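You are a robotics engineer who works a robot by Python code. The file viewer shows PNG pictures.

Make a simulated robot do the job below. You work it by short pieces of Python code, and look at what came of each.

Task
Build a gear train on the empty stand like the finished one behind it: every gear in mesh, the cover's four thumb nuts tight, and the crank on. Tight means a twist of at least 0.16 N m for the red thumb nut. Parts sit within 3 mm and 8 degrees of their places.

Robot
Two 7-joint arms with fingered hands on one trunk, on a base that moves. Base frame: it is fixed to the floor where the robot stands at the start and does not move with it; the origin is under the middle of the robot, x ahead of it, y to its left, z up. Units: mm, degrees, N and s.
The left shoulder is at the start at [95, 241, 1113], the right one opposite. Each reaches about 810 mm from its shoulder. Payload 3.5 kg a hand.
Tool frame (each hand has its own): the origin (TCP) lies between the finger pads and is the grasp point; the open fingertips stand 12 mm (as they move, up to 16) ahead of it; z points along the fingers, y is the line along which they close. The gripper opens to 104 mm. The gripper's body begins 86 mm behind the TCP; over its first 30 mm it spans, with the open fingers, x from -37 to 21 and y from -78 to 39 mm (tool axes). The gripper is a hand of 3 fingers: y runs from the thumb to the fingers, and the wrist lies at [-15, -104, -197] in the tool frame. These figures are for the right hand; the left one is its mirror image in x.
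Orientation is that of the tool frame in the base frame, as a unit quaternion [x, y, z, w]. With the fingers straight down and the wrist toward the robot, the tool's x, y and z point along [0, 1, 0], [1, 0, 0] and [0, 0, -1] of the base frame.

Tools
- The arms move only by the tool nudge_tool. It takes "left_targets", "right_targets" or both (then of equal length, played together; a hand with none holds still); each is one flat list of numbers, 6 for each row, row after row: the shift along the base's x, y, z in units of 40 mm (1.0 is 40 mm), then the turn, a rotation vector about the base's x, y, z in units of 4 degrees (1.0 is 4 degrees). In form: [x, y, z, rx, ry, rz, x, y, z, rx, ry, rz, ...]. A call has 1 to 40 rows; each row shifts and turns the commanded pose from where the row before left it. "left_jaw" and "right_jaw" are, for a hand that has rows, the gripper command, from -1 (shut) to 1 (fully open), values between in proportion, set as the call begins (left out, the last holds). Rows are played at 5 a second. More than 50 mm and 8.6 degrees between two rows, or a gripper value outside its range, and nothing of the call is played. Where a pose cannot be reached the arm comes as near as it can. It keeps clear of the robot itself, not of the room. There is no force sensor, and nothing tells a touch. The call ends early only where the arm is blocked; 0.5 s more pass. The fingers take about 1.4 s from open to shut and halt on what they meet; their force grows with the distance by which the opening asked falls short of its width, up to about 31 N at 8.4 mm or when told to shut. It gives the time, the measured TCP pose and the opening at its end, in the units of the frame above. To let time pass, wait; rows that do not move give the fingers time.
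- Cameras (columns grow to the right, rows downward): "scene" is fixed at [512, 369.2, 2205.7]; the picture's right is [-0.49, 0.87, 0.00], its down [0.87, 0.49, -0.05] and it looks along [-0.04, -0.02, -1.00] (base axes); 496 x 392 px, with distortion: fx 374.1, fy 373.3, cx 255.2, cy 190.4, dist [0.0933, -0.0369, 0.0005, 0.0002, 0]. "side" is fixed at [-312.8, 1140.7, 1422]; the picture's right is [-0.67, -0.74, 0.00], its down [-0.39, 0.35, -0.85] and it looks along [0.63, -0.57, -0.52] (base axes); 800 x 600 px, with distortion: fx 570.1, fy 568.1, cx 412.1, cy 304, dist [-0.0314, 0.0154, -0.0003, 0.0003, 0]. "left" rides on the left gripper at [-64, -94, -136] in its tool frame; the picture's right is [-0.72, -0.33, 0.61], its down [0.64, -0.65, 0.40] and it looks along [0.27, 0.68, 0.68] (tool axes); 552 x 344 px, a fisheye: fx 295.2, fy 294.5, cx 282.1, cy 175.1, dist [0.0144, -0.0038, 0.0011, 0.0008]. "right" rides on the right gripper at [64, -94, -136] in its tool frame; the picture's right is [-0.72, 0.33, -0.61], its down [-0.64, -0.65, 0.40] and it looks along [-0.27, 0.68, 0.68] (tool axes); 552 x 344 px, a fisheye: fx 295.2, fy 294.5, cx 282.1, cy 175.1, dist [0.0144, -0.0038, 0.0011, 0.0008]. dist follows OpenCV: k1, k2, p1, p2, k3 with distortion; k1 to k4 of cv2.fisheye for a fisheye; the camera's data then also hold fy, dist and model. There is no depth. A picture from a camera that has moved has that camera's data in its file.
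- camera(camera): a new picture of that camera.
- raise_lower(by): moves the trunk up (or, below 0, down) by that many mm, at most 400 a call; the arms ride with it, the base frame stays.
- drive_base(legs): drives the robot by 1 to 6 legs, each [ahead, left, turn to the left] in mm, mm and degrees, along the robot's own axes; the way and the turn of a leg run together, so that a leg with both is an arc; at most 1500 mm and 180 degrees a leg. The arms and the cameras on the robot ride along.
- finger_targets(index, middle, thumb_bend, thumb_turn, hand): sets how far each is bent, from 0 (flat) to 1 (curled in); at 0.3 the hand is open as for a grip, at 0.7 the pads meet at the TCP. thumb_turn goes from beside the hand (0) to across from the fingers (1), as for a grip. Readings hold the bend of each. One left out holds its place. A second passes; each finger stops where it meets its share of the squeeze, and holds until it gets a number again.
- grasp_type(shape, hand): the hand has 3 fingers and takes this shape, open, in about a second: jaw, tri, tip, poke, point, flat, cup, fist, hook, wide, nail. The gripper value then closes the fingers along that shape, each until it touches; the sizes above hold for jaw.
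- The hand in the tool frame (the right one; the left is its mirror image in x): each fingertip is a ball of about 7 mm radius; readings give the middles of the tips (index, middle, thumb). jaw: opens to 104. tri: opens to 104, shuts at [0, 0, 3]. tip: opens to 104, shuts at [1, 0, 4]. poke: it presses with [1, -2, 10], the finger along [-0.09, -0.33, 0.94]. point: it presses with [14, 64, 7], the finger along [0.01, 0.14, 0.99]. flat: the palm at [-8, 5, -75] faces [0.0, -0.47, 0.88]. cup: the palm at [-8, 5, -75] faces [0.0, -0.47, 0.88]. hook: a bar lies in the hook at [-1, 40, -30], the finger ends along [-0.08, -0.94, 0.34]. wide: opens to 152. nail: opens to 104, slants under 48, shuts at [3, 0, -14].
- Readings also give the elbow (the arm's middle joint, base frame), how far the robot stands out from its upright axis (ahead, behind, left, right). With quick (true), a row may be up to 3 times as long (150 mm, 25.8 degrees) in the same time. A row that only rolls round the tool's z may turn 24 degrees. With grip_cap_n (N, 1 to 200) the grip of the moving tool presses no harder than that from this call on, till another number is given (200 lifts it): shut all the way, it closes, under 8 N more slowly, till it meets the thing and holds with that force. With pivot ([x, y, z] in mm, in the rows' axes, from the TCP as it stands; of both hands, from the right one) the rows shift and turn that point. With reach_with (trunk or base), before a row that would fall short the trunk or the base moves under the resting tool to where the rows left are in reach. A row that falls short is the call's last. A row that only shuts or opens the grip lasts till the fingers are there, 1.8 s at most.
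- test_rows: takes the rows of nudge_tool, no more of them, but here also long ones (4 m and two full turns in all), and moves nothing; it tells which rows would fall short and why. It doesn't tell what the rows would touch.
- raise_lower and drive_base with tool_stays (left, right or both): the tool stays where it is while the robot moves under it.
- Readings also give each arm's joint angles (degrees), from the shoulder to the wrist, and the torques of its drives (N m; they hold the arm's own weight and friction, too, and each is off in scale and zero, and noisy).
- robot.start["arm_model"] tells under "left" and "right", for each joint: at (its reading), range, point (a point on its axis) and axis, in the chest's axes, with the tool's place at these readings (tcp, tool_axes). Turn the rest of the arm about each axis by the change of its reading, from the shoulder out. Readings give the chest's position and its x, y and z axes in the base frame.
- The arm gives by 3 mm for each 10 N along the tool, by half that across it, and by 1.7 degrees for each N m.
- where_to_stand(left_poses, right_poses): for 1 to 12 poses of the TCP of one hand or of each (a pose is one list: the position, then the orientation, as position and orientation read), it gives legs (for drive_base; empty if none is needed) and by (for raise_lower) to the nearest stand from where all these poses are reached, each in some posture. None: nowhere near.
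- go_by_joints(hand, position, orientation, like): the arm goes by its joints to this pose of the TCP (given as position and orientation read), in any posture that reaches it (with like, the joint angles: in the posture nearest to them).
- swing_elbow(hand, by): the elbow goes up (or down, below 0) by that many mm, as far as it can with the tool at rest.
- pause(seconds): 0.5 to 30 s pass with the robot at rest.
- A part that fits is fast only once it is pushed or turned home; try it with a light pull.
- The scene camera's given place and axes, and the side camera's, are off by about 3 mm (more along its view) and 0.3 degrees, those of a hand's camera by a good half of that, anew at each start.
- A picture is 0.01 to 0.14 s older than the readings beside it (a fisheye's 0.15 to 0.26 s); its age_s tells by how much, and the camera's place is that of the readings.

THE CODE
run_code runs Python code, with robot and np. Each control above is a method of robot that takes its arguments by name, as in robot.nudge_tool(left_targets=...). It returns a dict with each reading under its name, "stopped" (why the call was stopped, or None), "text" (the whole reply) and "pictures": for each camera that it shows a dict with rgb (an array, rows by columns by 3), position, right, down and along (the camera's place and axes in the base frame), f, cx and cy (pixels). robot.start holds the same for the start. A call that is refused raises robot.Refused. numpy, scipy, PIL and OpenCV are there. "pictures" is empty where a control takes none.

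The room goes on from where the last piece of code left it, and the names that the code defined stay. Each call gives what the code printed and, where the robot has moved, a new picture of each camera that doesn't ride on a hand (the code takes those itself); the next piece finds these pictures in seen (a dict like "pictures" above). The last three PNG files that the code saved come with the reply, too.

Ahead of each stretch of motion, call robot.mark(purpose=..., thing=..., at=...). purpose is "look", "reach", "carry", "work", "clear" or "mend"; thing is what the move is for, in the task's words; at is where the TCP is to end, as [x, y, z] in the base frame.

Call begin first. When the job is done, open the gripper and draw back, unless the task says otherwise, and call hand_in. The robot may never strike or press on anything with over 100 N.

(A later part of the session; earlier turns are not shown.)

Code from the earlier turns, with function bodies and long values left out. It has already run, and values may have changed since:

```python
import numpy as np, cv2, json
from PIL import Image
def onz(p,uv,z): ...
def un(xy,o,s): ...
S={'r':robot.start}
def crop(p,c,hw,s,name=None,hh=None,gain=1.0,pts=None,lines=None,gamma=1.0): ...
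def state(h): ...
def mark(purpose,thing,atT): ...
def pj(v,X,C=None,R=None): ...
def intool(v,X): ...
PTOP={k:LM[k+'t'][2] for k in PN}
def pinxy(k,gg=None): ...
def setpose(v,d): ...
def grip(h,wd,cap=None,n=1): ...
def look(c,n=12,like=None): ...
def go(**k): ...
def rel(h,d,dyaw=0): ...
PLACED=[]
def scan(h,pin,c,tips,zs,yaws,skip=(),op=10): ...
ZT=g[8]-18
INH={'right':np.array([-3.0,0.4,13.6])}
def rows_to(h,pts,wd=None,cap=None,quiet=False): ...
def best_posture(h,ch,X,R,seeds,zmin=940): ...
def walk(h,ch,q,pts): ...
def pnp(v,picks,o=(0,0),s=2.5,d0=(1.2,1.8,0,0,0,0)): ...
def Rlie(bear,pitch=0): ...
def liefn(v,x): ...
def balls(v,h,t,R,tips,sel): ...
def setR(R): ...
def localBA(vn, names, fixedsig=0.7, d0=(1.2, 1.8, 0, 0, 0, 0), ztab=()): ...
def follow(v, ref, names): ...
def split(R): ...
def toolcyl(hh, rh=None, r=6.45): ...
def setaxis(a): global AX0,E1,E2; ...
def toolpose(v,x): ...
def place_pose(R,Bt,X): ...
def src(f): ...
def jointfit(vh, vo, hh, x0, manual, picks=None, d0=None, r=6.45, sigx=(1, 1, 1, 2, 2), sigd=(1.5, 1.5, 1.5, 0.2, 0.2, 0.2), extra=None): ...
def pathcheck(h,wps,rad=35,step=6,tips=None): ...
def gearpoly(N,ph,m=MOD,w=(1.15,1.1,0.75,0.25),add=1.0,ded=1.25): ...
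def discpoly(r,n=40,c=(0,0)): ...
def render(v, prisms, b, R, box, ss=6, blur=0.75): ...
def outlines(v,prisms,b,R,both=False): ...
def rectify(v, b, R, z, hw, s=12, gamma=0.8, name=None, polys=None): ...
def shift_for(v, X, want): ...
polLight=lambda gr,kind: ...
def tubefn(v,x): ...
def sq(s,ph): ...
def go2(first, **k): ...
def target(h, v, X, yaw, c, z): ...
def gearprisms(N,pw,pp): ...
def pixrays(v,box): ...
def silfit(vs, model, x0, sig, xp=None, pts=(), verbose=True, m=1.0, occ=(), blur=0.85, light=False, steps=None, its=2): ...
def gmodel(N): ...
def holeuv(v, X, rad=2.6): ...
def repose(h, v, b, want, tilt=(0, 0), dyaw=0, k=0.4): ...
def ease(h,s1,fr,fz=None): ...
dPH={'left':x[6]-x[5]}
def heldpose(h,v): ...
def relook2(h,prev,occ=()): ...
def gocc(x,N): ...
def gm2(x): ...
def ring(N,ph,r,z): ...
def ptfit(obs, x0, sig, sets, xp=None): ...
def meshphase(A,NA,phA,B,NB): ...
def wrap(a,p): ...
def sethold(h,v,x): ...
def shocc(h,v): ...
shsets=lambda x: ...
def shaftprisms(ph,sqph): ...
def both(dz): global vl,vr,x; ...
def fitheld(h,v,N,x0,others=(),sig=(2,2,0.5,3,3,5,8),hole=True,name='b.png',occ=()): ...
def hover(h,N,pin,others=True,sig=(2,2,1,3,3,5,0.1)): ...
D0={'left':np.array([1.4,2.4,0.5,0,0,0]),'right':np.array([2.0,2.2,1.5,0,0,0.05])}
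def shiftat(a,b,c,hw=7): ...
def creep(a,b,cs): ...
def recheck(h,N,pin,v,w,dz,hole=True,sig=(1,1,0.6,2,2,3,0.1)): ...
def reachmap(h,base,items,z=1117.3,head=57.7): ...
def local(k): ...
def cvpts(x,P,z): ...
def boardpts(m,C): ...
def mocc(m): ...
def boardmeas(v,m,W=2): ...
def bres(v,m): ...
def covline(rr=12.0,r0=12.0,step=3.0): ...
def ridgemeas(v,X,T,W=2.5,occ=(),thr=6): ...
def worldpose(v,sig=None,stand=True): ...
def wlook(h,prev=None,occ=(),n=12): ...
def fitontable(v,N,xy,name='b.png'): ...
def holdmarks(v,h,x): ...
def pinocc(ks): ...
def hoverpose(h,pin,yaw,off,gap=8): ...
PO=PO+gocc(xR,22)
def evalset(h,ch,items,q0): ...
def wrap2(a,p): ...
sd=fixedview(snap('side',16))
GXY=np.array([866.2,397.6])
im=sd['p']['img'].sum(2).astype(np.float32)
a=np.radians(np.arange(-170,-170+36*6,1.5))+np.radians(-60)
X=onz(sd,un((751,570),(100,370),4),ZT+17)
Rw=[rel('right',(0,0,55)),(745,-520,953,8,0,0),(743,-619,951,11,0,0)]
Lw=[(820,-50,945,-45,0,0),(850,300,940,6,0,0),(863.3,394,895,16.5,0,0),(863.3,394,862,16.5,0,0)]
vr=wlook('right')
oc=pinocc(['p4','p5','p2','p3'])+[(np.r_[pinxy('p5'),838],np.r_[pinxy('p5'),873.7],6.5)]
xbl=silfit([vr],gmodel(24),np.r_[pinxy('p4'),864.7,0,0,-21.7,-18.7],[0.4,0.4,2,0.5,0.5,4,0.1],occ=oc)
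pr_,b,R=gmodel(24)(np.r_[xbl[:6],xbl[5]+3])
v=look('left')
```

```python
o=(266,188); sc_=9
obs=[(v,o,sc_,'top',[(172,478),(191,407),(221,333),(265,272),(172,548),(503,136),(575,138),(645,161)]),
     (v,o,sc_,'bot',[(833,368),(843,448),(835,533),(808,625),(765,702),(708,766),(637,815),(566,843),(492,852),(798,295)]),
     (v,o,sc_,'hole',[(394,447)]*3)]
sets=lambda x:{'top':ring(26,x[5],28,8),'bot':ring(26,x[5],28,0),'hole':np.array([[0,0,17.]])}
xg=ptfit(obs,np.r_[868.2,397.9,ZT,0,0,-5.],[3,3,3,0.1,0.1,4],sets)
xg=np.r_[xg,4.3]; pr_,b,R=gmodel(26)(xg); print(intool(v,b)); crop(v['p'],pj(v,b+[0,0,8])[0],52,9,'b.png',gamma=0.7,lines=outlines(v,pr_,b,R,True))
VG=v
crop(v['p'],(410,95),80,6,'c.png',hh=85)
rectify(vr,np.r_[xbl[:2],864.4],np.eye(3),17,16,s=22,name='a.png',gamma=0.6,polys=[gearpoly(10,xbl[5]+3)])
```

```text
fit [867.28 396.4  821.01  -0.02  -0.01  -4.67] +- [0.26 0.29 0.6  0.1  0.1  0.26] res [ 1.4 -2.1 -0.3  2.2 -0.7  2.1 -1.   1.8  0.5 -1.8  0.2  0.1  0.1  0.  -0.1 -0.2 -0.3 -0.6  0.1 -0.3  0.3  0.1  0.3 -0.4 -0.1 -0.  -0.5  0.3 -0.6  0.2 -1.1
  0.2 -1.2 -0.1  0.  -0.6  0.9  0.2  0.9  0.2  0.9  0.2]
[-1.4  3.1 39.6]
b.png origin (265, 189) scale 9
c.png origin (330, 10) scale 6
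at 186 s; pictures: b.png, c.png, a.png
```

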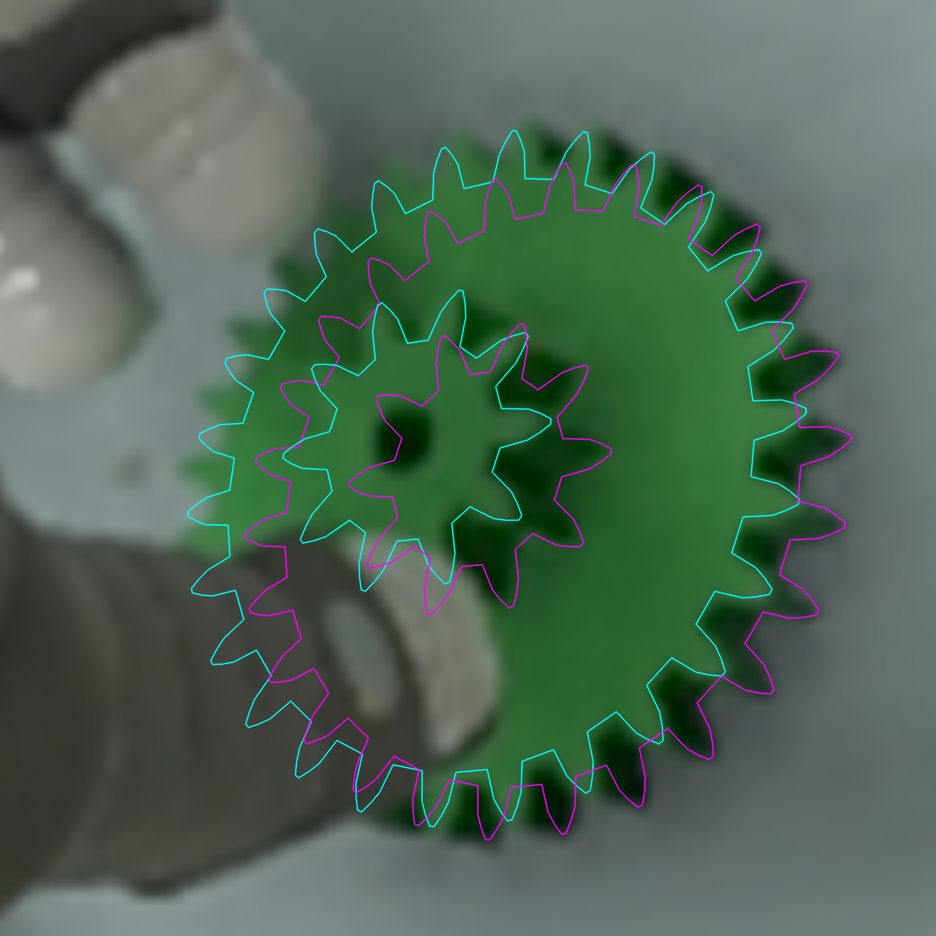

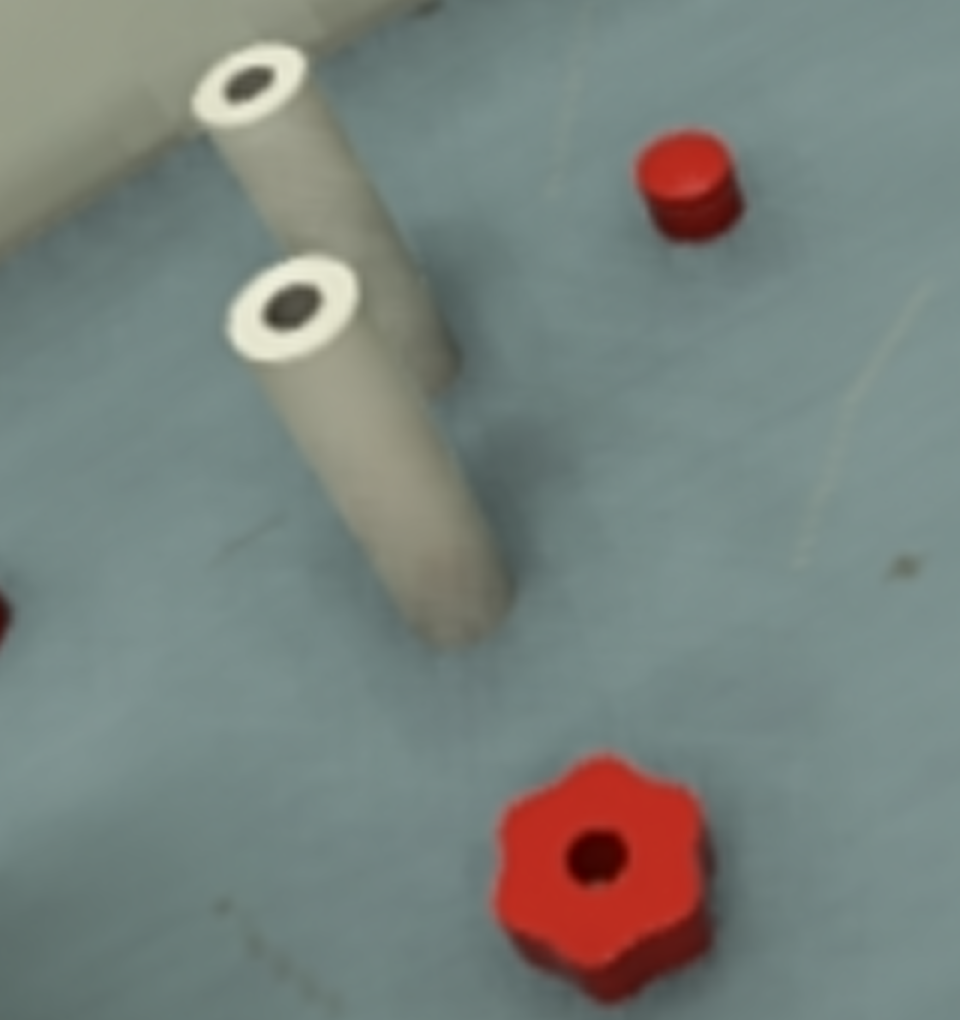

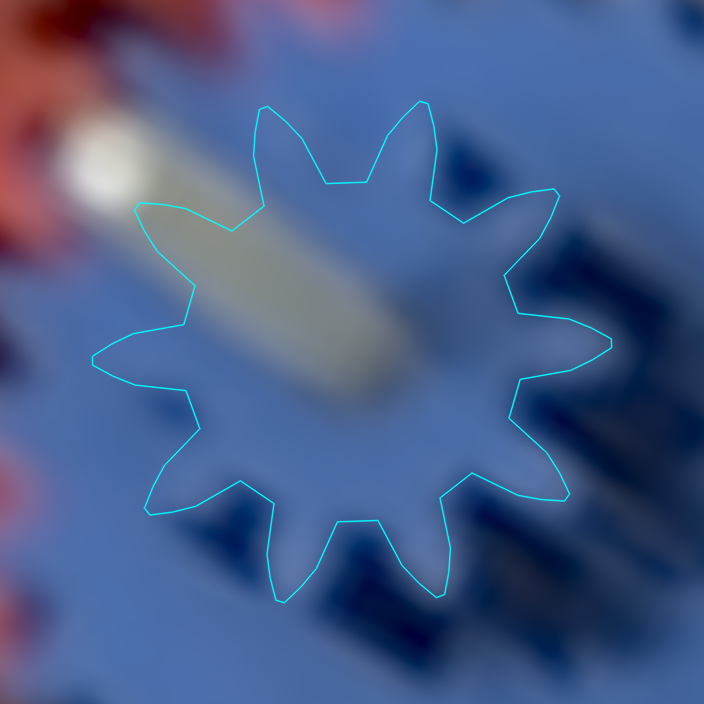

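```python
PHB=xbl[5]+3
for N in (27,):
    sets=lambda x:{'top':ring(N,x[5],N+2-0.3,8),'bot':ring(N,x[5],N+2-0.3,0),'hole':np.array([[0,0,17.]])}
    for ph0 in (-6,-2,2,6): xg=ptfit(obs,np.r_[868.2,397.9,ZT,0,0,ph0],[3,3,3,0.1,0.1,4],sets)
xg=fitontable(v,27,GXY)
xg=silfit([v],gmodel(27),xg,[2,2,3,0.05,0.05,5,0.1],pts=[(v,(0,0,17),holeuv(v,xg[:3]+[0,0,17]),0.25)]); print(intool(v,xg[:3]))
```

```text
fit [868.4  398.07 819.05  -0.01  -0.02  -8.66] +- [0.25 0.29 0.55 0.1  0.1  0.2 ] res [-0.1  0.5 -0.1 -0.   0.1  0.3  0.  -0.2 -0.6  1.   1.2 -0.5  1.  -0.1  0.6  0.  -0.5 -0.3 -0.3 -0.1 -0.2  0.1 -0.  -0.6 -0.1 -0.4 -0.3 -0.2 -0.  -0.1 -0.4
  0.2 -0.5  0.3  0.  -0.2  0.3  0.2  0.3  0.2  0.3  0.2]
fit [868.4  398.06 819.05  -0.02  -0.02   4.64] +- [0.25 0.29 0.55 0.1  0.1  0.2 ] res [-0.1  0.4 -0.1 -0.   0.1  0.2  0.  -0.2 -0.6  1.   1.2 -0.5  1.  -0.1  0.6  0.  -0.5 -0.3 -0.3 -0.1 -0.2  0.1 -0.  -0.6 -0.1 -0.4 -0.3 -0.2 -0.  -0.1 -0.4
  0.2 -0.5  0.3  0.  -0.1  0.3  0.2  0.3  0.2  0.3  0.2]
fit [868.4  398.07 819.05  -0.01  -0.02   4.66] +- [0.25 0.29 0.55 0.1  0.1  0.2 ] res [-0.1  0.5 -0.1 -0.   0.1  0.2  0.  -0.2 -0.6  1.   1.2 -0.5  1.  -0.1  0.6  0.  -0.5 -0.3 -0.3 -0.1 -0.2  0.1 -0.  -0.6 -0.1 -0.4 -0.3 -0.2 -0.  -0.1 -0.4
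  0.2 -0.5  0.3  0.  -0.2  0.3  0.2  0.3  0.2  0.3  0.2]
fit [868.4  398.07 819.05  -0.01  -0.02   4.67] +- [0.25 0.29 0.55 0.1  0.1  0.2 ] res [-0.1  0.5 -0.1 -0.   0.1  0.2  0.  -0.2 -0.6  1.   1.2 -0.5  1.  -0.1  0.6  0.  -0.5 -0.3 -0.3 -0.1 -0.2  0.1 -0.  -0.6 -0.1 -0.4 -0.3 -0.2 -0.  -0.1 -0.4
  0.2 -0.5  0.3  0.  -0.2  0.3  0.2  0.3  0.2  0.3  0.2]
hole at [868.2 397.9 836.7]
phases by brightness [4.1 4.3]
fit [868.15 397.76 819.67   0.    -0.01   4.16   4.29] +- [0.05 0.05 0.05 0.05 0.05 0.1  0.1 ] n [1172] rms 0.24
in tool [-0.3  4.3 40.9]
b.png origin (265, 189) scale 9
fit [868.07 397.67 819.88  -0.    -0.01   4.15   4.29] +- [0.1  0.11 0.2  0.05 0.05 0.1  0.1 ] n [1170] rms 0.24
[-0.4  4.2 40.7]
at 186 s; pictures: b.png
```

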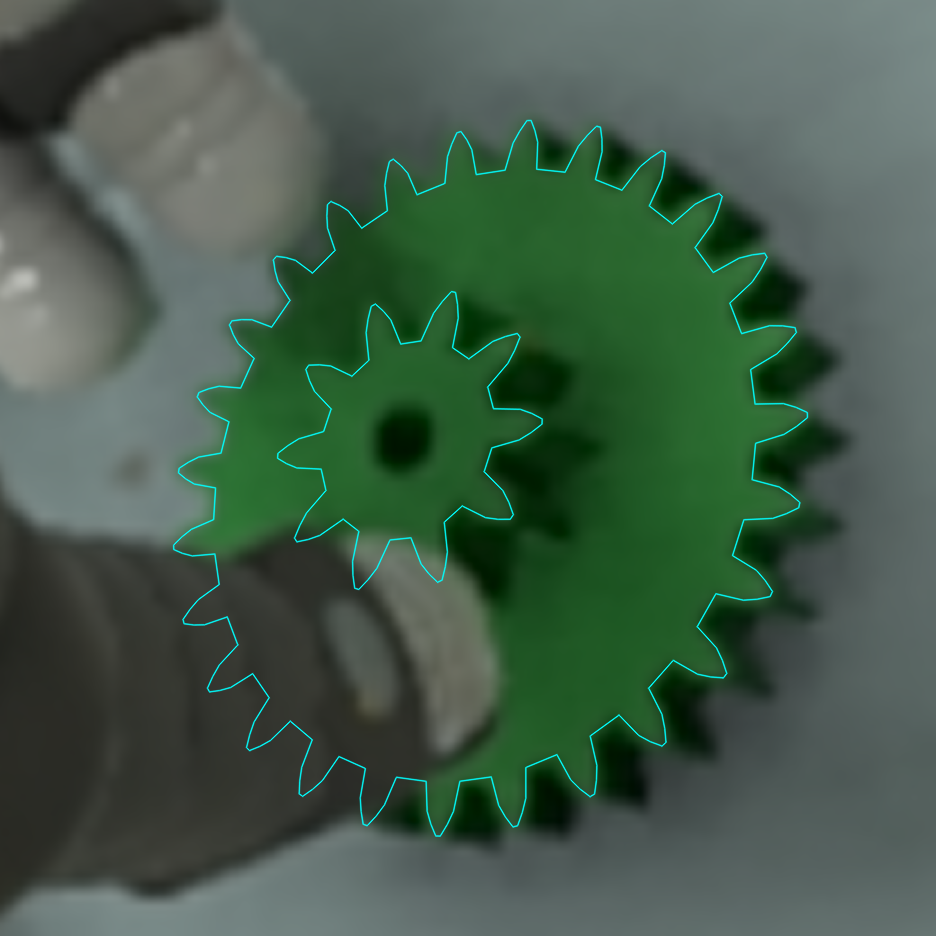

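```python
s1=np.array(target('left',v,xg,18.0,(1.7,0.6),xg[2]+19.8)); s0=state('left'); print(s0,s1)
rows_to('left',ease('left',s1,[0.35,0.75,1,1,1],[0.2,0.52,0.8,0.95,1]))
v=look('left'); setpose(v,D0['left'])
x=silfit([v],gmodel(27),xg,[3,3,3,0.05,0.05,5,0.1],pts=[(v,(0,0,17),holeuv(v,xg[:3]+[0,0,17]),0.25)]); print('in tool',intool(v,x[:3]))
pr_,b,R=gmodel(27)(x); crop(v['p'],pj(v,b+[0,0,8])[0],58,8,'b.png',gamma=0.7,lines=outlines(v,pr_,b,R))
```

```text
[863.3 394.  862.   16.5   0.    0. ] [867.6 393.  841.1  18.    0.    0. ]
left T [867.3 394.4 840.5] yaw 17.8 tilt [-0.2 -0.2] w 24.0 elb [ 495.6  302.4 1079.1] q [ 82  71 -77  62  80 -45  12]
t 187.3 base T [ 279.8 -208.9] 57.7 chest [ 354.5 -210.9 1118.3] stopped None
  left cmd [867.6 393.  841.1  18.    0.    0. ] err [-0.3  1.3 -0.6] tips [[-6.1, 19.7, 4.5], [10.8, 19.6, 4.1], [-0.3, -20.0, 2.9]]
fit [868.9  398.68 819.34  -0.01  -0.01   4.11   4.29] +- [0.11 0.11 0.23 0.05 0.05 0.12 0.1 ] n [912] rms 0.23
in tool [ 1.9  0.7 21.7]
b.png origin (242, 182) scale 8
at 187 s; pictures: scene, side, b.png
```

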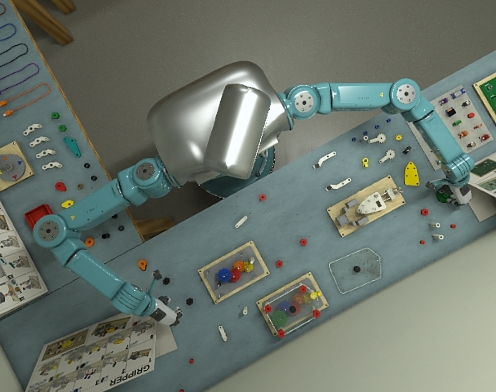

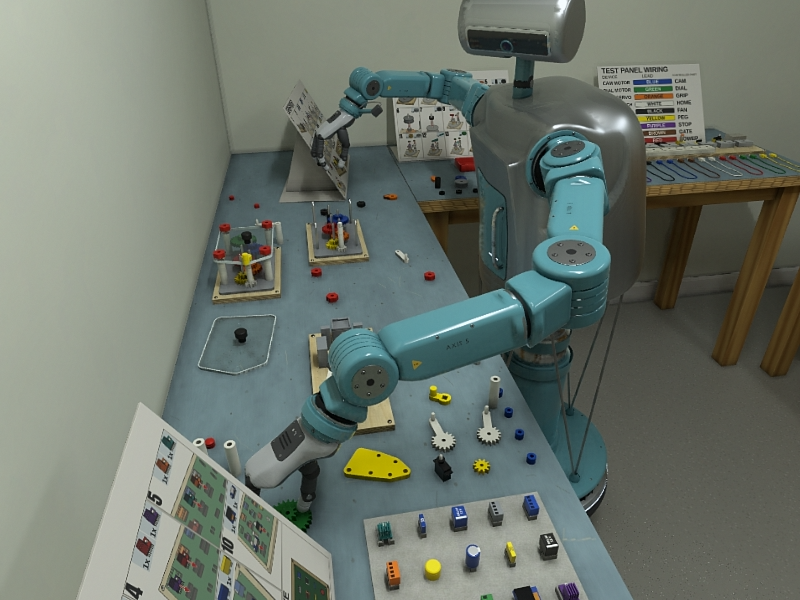

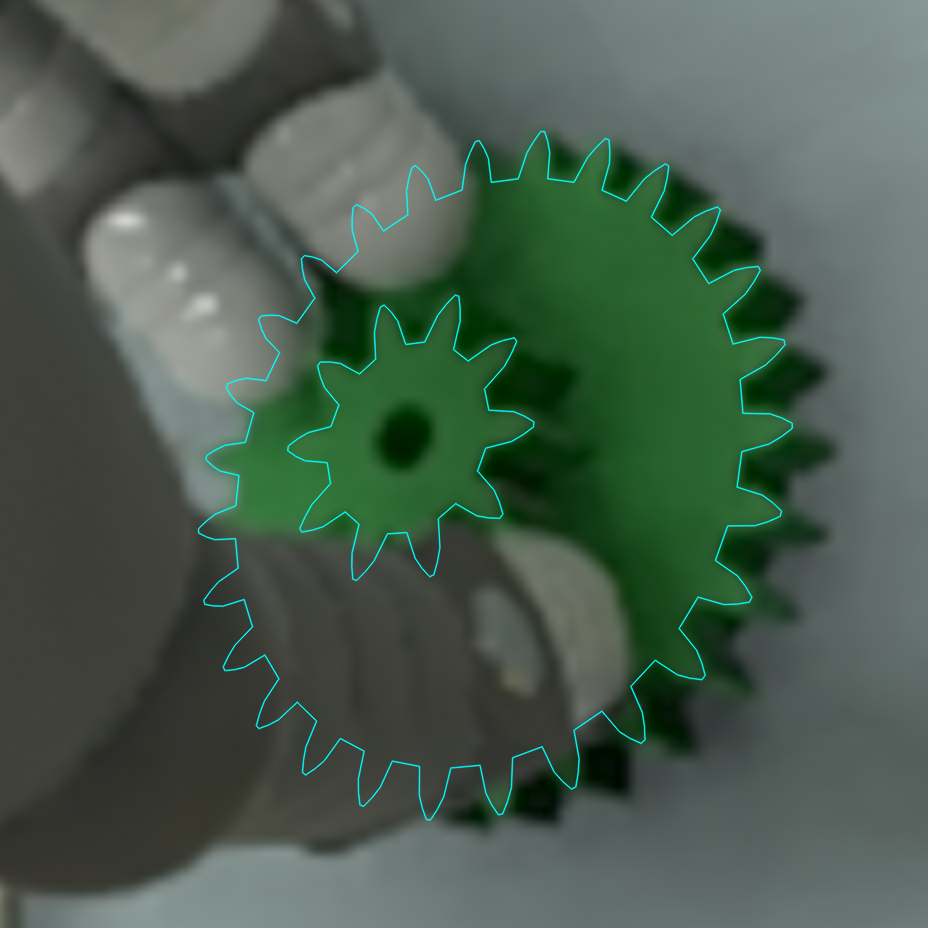

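```python
s0=state('left')
rows_to('left',[s0+[0,0,-1.0,0,0,0],s0+[0,0,-1.7,0,0,0]])
r=grip('left',-10,cap=8,n=2)
v=look('left'); setpose(v,D0['left'])
x=silfit([v],gmodel(27),x,[3,3,3,0.5,0.5,5,0.1],pts=[(v,(0,0,17),holeuv(v,x[:3]+[0,0,17]),0.25)]); c=intool(v,x[:3]); print('in tool',c,'radii',np.linalg.norm(np.array(r['left_fingertips'])[:,:2]-c[:2],axis=1))
pr_,b,R=gmodel(27)(x); crop(v['p'],pj(v,b+[0,0,8])[0],58,8,'b.png',gamma=0.7,lines=outlines(v,pr_,b,R))
```

```text
left T [867.2 393.7 840.3] yaw 17.7 tilt [-0.3 -0.2] w 24.1 elb [ 496.7  304.3 1077.8] q [ 82  71 -77  62  80 -45  12]
t 188.3 base T [ 279.8 -208.9] 57.7 chest [ 354.2 -211.1 1118.4] stopped None
  left cmd [867.6 393.  839.4  18.    0.    0. ] err [-0.3  0.7  0.9] tips [[-5.8, 18.8, 4.1], [10.0, 19.1, 3.4], [-0.3, -20.0, 2.9]]
left T [867.8 393.7 839.8] yaw 17.7 tilt [-0.3 -0.1] w 14.7 elb [ 496.7  304.3 1077.8] q [ 82  71 -77  62  80 -45  12]
t 189.2 base T [ 279.8 -208.9] 57.7 chest [ 354.3 -211.  1118.3] stopped None
tips [[-5.8, 12.4, 3.6], [10.4, 13.6, 3.9], [-0.1, -16.0, 2.5]] bend [0.65, 0.65, 0.64, 1.0]
fit [869.25 398.62 818.08  -0.79  -0.12   3.8    4.29] +- [0.14 0.15 0.27 0.31 0.3  0.16 0.1 ] n [932] rms 0.27
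in tool [ 2.5  0.8 22.2] radii [14.3 15.1 17. ]
b.png origin (242, 182) scale 8
at 189 s; pictures: scene, side, b.png
```

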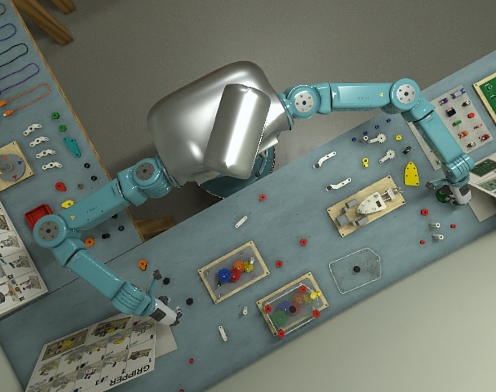

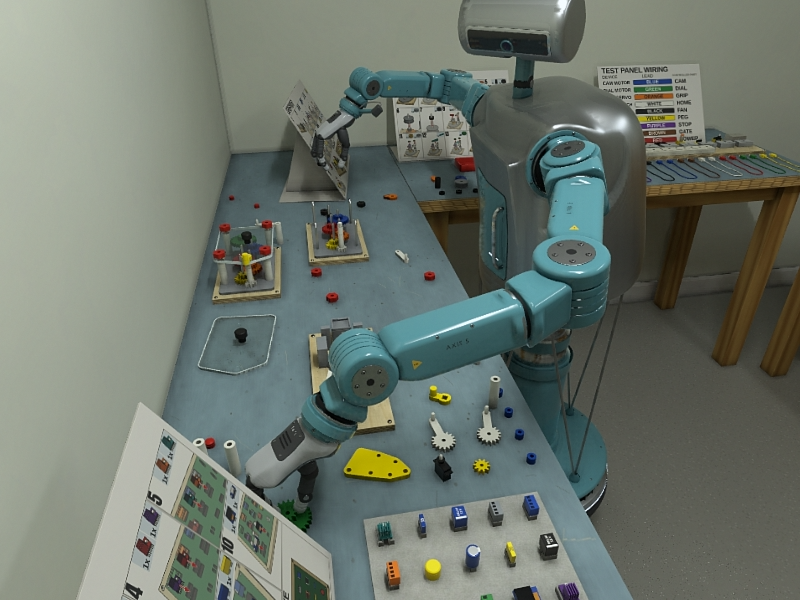

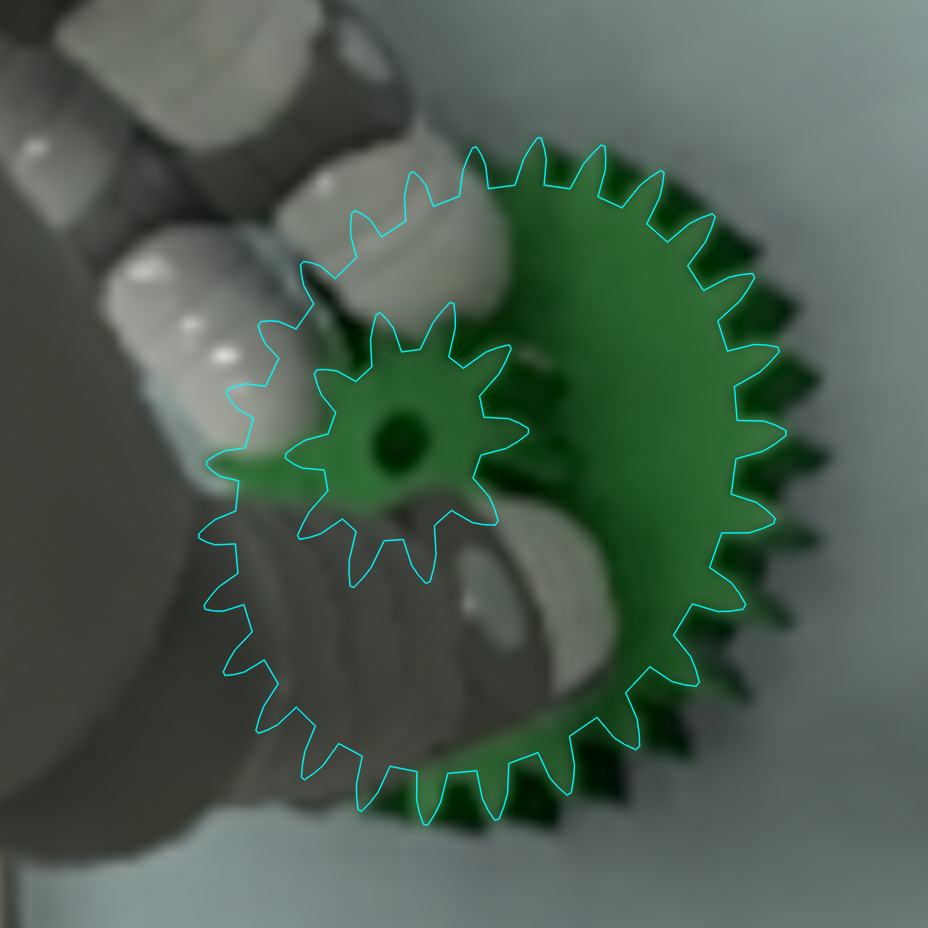

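```python
mark('carry','green gear',np.r_[pinxy('p5'),896])
c0=c.copy(); s0=state('left')
r=rows_to('left',[s0+[0,0,z,0,0,0] for z in (1.2,2.6,4.5,7,10,13,16)])
v=look('left'); setpose(v,D0['left'])
b=v['t']+v['Rt']@c0
x=fitheld('left',v,27,np.r_[b,0,0,3.8,3.9],sig=(2,2,1,3,3,5,0.1)); dPH['left']=0
```

```text
left T [867.2 393.9 854.4] yaw 17.7 tilt [-0.2 -0.2] w 14.8 elb [ 496.2  305.5 1084.6] q [ 83  72 -76  63  79 -47  12]
t 190.9 base T [ 279.8 -208.9] 57.7 chest [ 354.7 -210.7 1118.3] stopped None
  left cmd [867.6 393.  855.4  18.    0.    0. ] err [-0.3  0.8 -1. ] tips [[-5.8, 12.4, 3.6], [10.4, 13.5, 3.3], [-0.1, -16.0, 2.5]]
fit [869.03 398.84 833.06  -0.18   0.22   5.01   3.9 ] +- [0.13 0.13 0.23 0.39 0.36 0.16 0.1 ] n [924] rms 0.32
in tool [ 2.4  1.1 21.8] top [2.4 1.2 4.8]
b.png origin (250, 190) scale 9
at 191 s; pictures: scene, side, b.png
```

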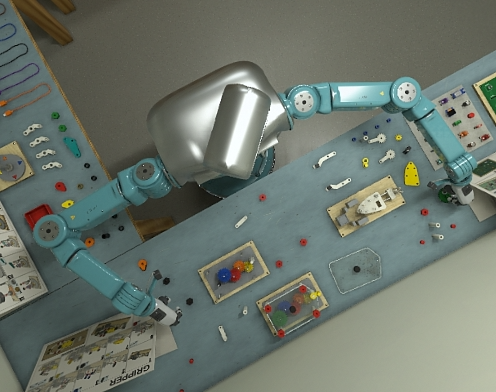

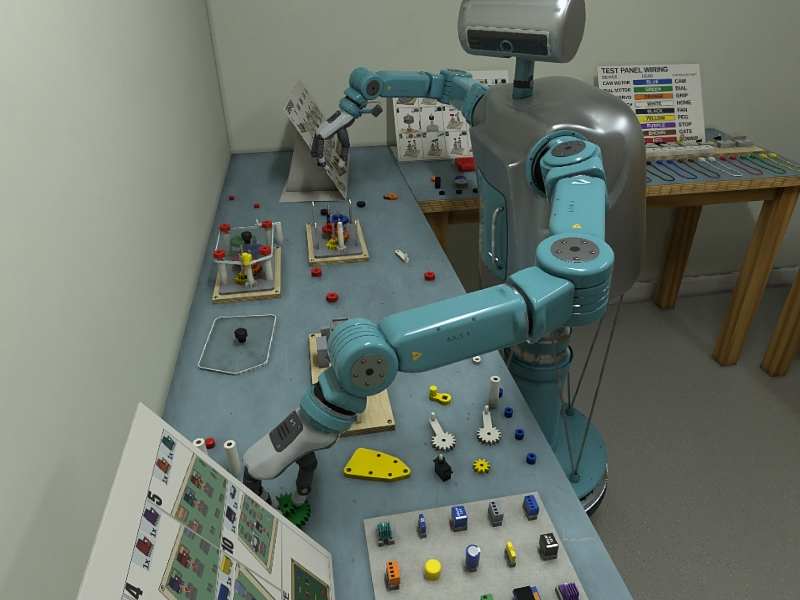

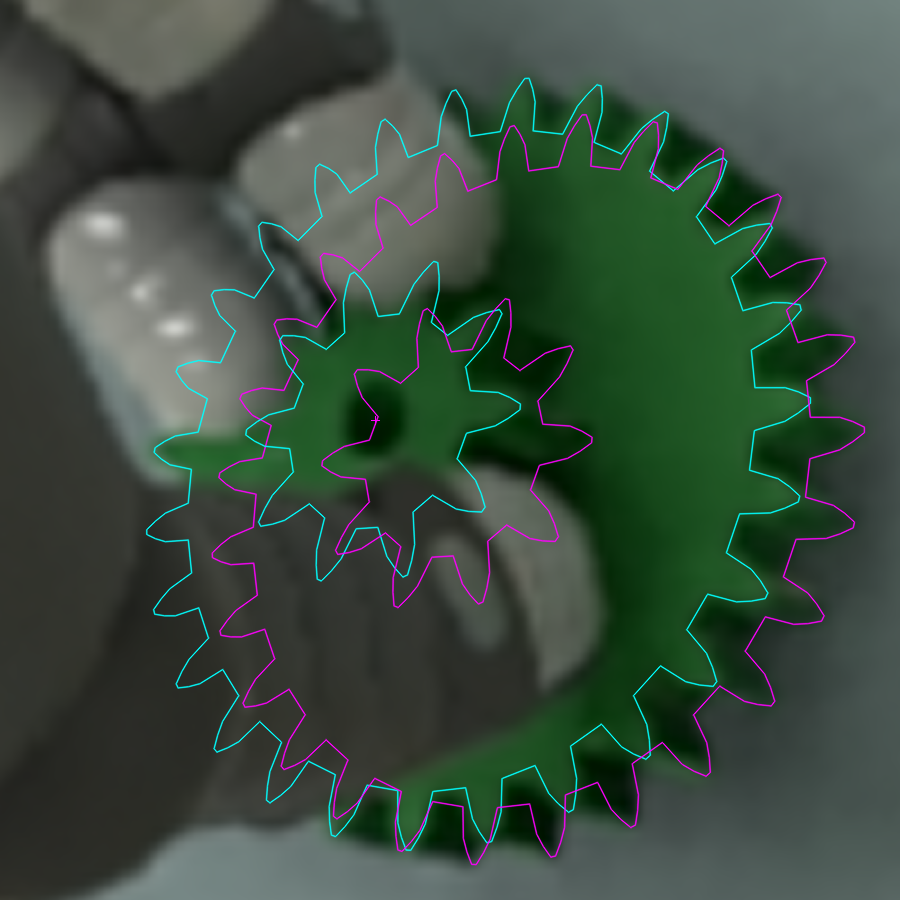

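```python
want=meshphase('p4',10,PHB,'p5',27); ys=[17.7+want-x[5]-k*360/27 for k in range(5,10)]; print(want,ys)
INH['left']=np.array([2.0,0.6,21.0])
scan('left','p5',INH['left'],S['r']['left_fingertips'],(905,897),np.round(ys,1))
for yaw in ys[1:4]:
    hp=hoverpose('left','p5',yaw,np.array([2,2,0.5]),gap=10)
    Lw=[rel('left',(-3,-8,70)),(825,100,950,-15,0,0),(790,-250,955,-55,0,0),(hp[0]+1,hp[1]+8,952,yaw,0,0),hp,hp+[0,0,-30,0,0,0]]
    print(round(yaw,1),hp); go(L=Lw,rad=25,test=True)
```

```text
7.699414870669401 [np.float64(-46.2803435735311), np.float64(-59.61367690686443), np.float64(-72.94701024019776), np.float64(-86.2803435735311), np.float64(-99.61367690686443)]
left p5 yaw -46.3 [(1.0, 's3'), (-4.2, 's3')]
left p5 yaw -59.6 [(5.4, 's3'), (2.0, 's3')]
left p5 yaw -72.9 [(8.7, 'p4'), (5.3, 'p4')]
left p5 yaw -86.3 [(11.4, 'p4'), (9.0, 'p4')]
left p5 yaw -99.6 [(15.5, 'p4'), (13.8, 'p4')]
-59.6 [ 764.8 -467.7  926.2  -59.6    0.     0. ]
25 rows: every row is in reach
left fingertips at the last pose, as now bent (base frame): [[817.0, 390.0, 891.0], [819.0, 407.0, 891.0], [788.0, 397.0, 892.0]]
-72.9 [ 764.7 -467.2  926.2  -72.9    0.     0. ]
25 rows: every row is in reach
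left fingertips at the last pose, as now bent (base frame): [[814.0, 387.0, 891.0], [820.0, 404.0, 891.0], [788.0, 401.0, 892.0]]
-86.3 [ 764.8 -466.7  926.2  -86.3    0.     0. ]
25 rows: every row is in reach
left fingertips at the last pose, as now bent (base frame): [[811.0, 385.0, 891.0], [820.0, 400.0, 891.0], [788.0, 404.0, 892.0]]
at 191 s; pictures: scene, side
```

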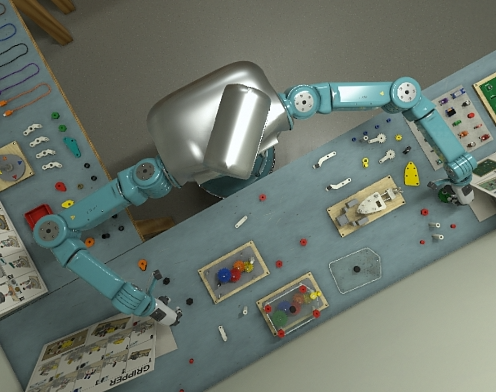

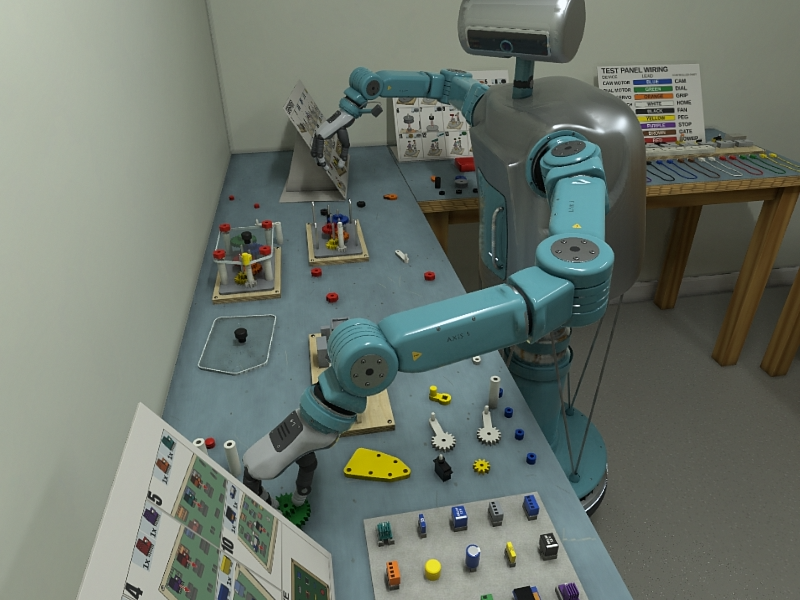

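```python
yaw=ys[2]; hp=hoverpose('left','p5',yaw,np.array([2,2,0.5]),gap=10)
Lw=[rel('left',(-3,-8,70)),(825,100,950,-15,0,0),(790,-250,955,-55,0,0),(hp[0]+1,hp[1]+8,952,yaw,0,0),hp]
pathcheck('left',Lw,rad=25,step=6)
go(L=Lw,rad=25,v=38,ra=3,rb=3)
v,w,x=hover('left',27,'p5')
```

```text
left [868. 393. 855.  18.   0.   0.] q [ 84  71 -76  64  79 -48  13] e 0.1 elbow [ 494.  307. 1082.] (656.1, 'shaft')
left [856. 323. 931.  11.   0.   0.] q [ 91  77 -74  83  75 -60  19] e 0.0 elbow [ 472.  317. 1104.] (612.5, 'shaft')
left [839. 199. 941.  -4.   0.   0.] q [ 92  76 -74 102  74 -63  25] e 0.0 elbow [ 474.  316. 1105.] (510.1, 'shaft')
left [822.  74. 950. -18.   0.   0.] q [ 94  68 -74 114  73 -67  30] e 0.0 elbow [ 516.  298. 1102.] (387.2, 'shaft')
left [810. -51. 952. -32.   0.   0.] q [ 95  52 -75 116  71 -69  33] e 0.0 elbow [ 583.  250. 1098.] (259.8, 'shaft')
left [ 797. -177.  954.  -47.    0.    0.] q [ 97  33 -77 109  71 -69  31] e 0.0 elbow [ 644.  168. 1097.] (138.7, 'shaft')
left [ 784. -302.  954.  -59.    0.    0.] q [ 98  12 -79  94  73 -67  24] e 0.0 elbow [ 676.   62. 1100.] (48.4, 'shaft')
left [ 769. -427.  952.  -70.    0.    0.] q [ 99 -12 -79  67  77 -63   9] e 0.0 elbow [ 664.  -60. 1106.] (46.9, 'p3')
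left [ 765. -467.  926.  -73.    0.    0.] q [ 97 -21 -80  54  78 -60   1] e 0.0 elbow [ 646. -104. 1095.] (23.4, 'p5')
worst (23.4, 'p5', array([ 765., -467.,  926.,  -73.,    0.,    0.]))
left T [ 766.  -467.1  923.7] yaw -73.1 tilt [0. 0.] w 14.4 elb [ 650.2  -99.3 1110.4] q [102 -20 -87  55  86 -55   3]
t 197.0 base T [ 279.8 -208.9] 57.7 chest [ 355.9 -211.8 1116.7] stopped None
  left cmd [ 764.7 -467.2  926.2  -72.9    0.     0. ] err [ 1.3  0.2 -2.5] tips [[-5.8, 12.4, 3.6], [10.4, 13.5, 3.3], [-0.1, -16.0, 2.5]]
  > left joints allow a turn about the tool's z of: [10.0, -30.0]
left stand fit [ 0.11  2.96  1.13  0.08  0.04 -0.08] +- [0.25 0.21 0.26] n 168 med 0.22 tcp [ 766.11 -464.1   924.83]
right stand fit [ 1.65  2.99  0.73  0.18 -0.02  0.02] +- [0.23 0.15 0.66] n 304 med 0.11 tcp [ 745.64 -616.76  950.53]
fit [ 768.2  -464.05  904.62   -0.1     0.42  -85.36  -85.84] +- [0.05 0.05 0.08 0.25 0.23 0.12 0.1 ] n [877, 797] rms 0.49
in tool [ 2.   0.6 20.2] top [2.1 0.6 3.2]
b.png origin (249, 190) scale 9
a.png origin (86, 42) scale 12
pin-part [ 0.6 -1.2] gap 9.0
at 197 s; pictures: scene, side, b.png, a.png
```

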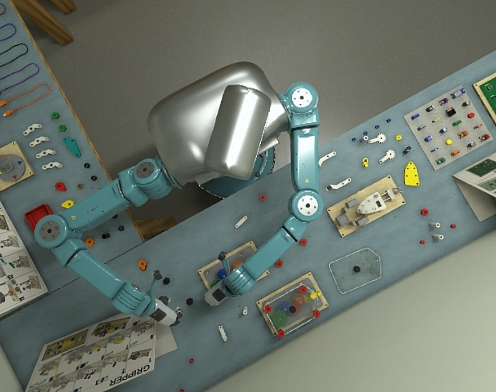

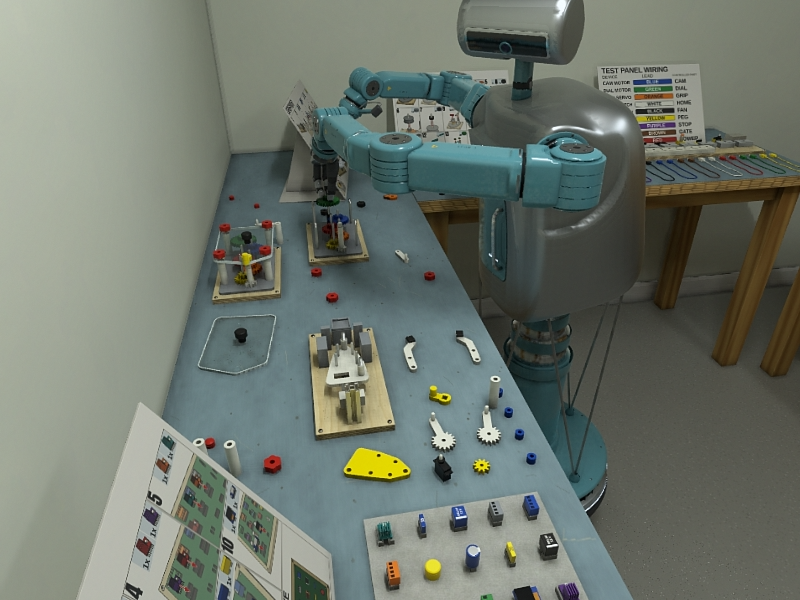

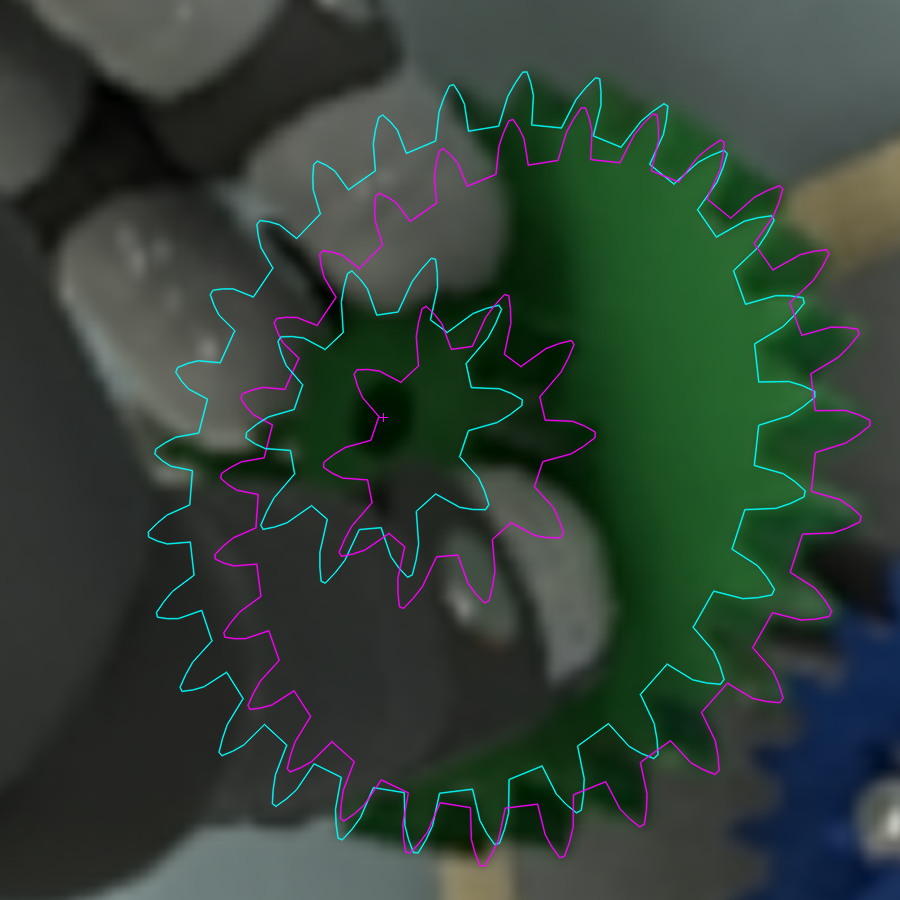

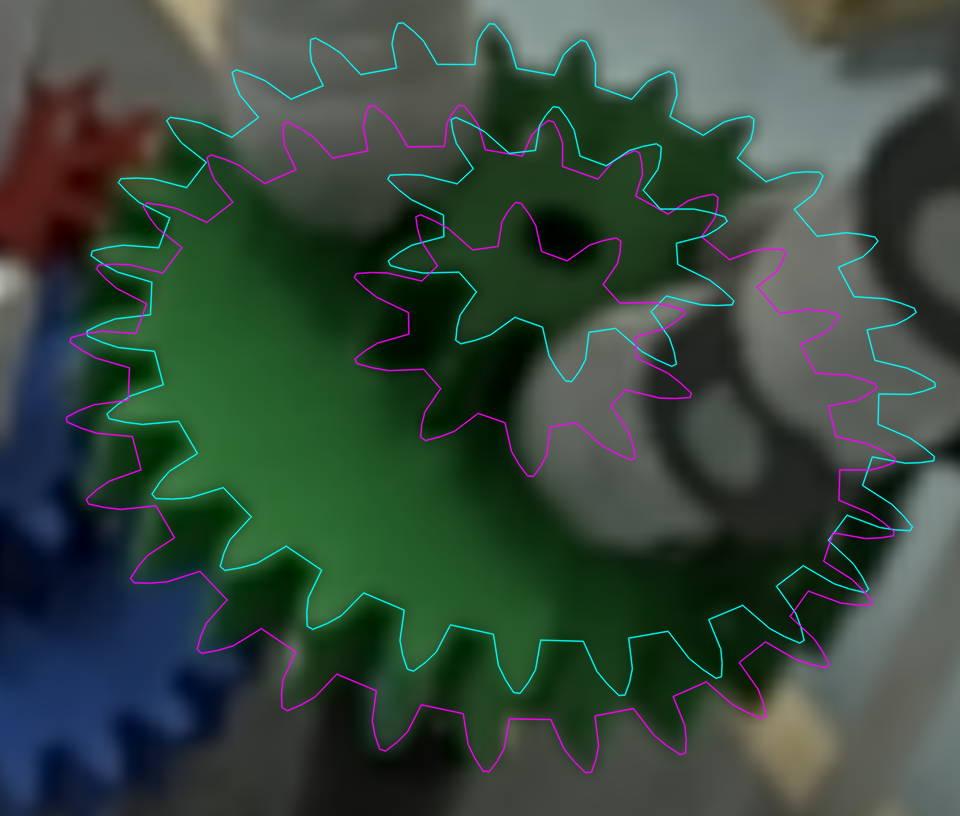

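```python
dy=wrap2(want-x[5],360/27); print('dyaw',dy)
s1=repose('left',v,x[:3],np.r_[pinxy('p5'),PTOP['p5']+2.7],tilt=(0,-0.2),dyaw=dy); print(state('left'),s1)
rows_to('left',ease('left',s1,[0.5,0.9,1,1],[0.3,0.7,0.92,1]))
v,w,x=recheck('left',27,'p5',v,w,-6.3)
```

```text
dyaw -0.2743289629545602
[ 764.7 -467.2  926.2  -72.9    0.     0. ] [ 765.1 -468.   919.9  -73.2   -0.    -0.2]
left T [ 764.6 -468.   919.1] yaw -73.1 tilt [0. 0.] w 14.4 elb [ 649.9 -101.7 1106.1] q [101 -20 -87  55  86 -55   3]
t 197.9 base T [ 279.8 -208.9] 57.7 chest [ 355.6 -211.8 1116.7] stopped None
  left cmd [ 765.1 -468.   919.9  -73.2   -0.    -0.2] err [-0.5  0.  -0.8] tips [[-5.8, 12.4, 3.6], [10.4, 13.5, 3.3], [-0.1, -16.0, 2.5]]
left stand fit [2.78 2.85 0.3  0.09 0.19 0.02] +- [0.19 0.21 0.26] n 170 med 0.24 tcp [ 767.34 -465.11  919.4 ]
by hand pose [-0.6 -0.1] 899.2
right stand fit [ 2.    2.96  0.22  0.16  0.   -0.01] +- [0.24 0.15 0.66] n 298 med 0.11 tcp [ 745.85 -616.76  950.12]
fit [ 769.18 -464.89  899.18    0.48    1.09  -85.15  -85.74] +- [0.05 0.05 0.07 0.26 0.24 0.12 0.1 ] n [862, 807] rms 0.49
in tool [ 1.9  0.4 20.2] top [2.1 0.6 3.2]
b.png origin (249, 190) scale 9
a.png origin (86, 47) scale 12
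pin-part [-0.4 -0.3] gap 3.5
at 198 s; pictures: scene, side, b.png, a.png
```

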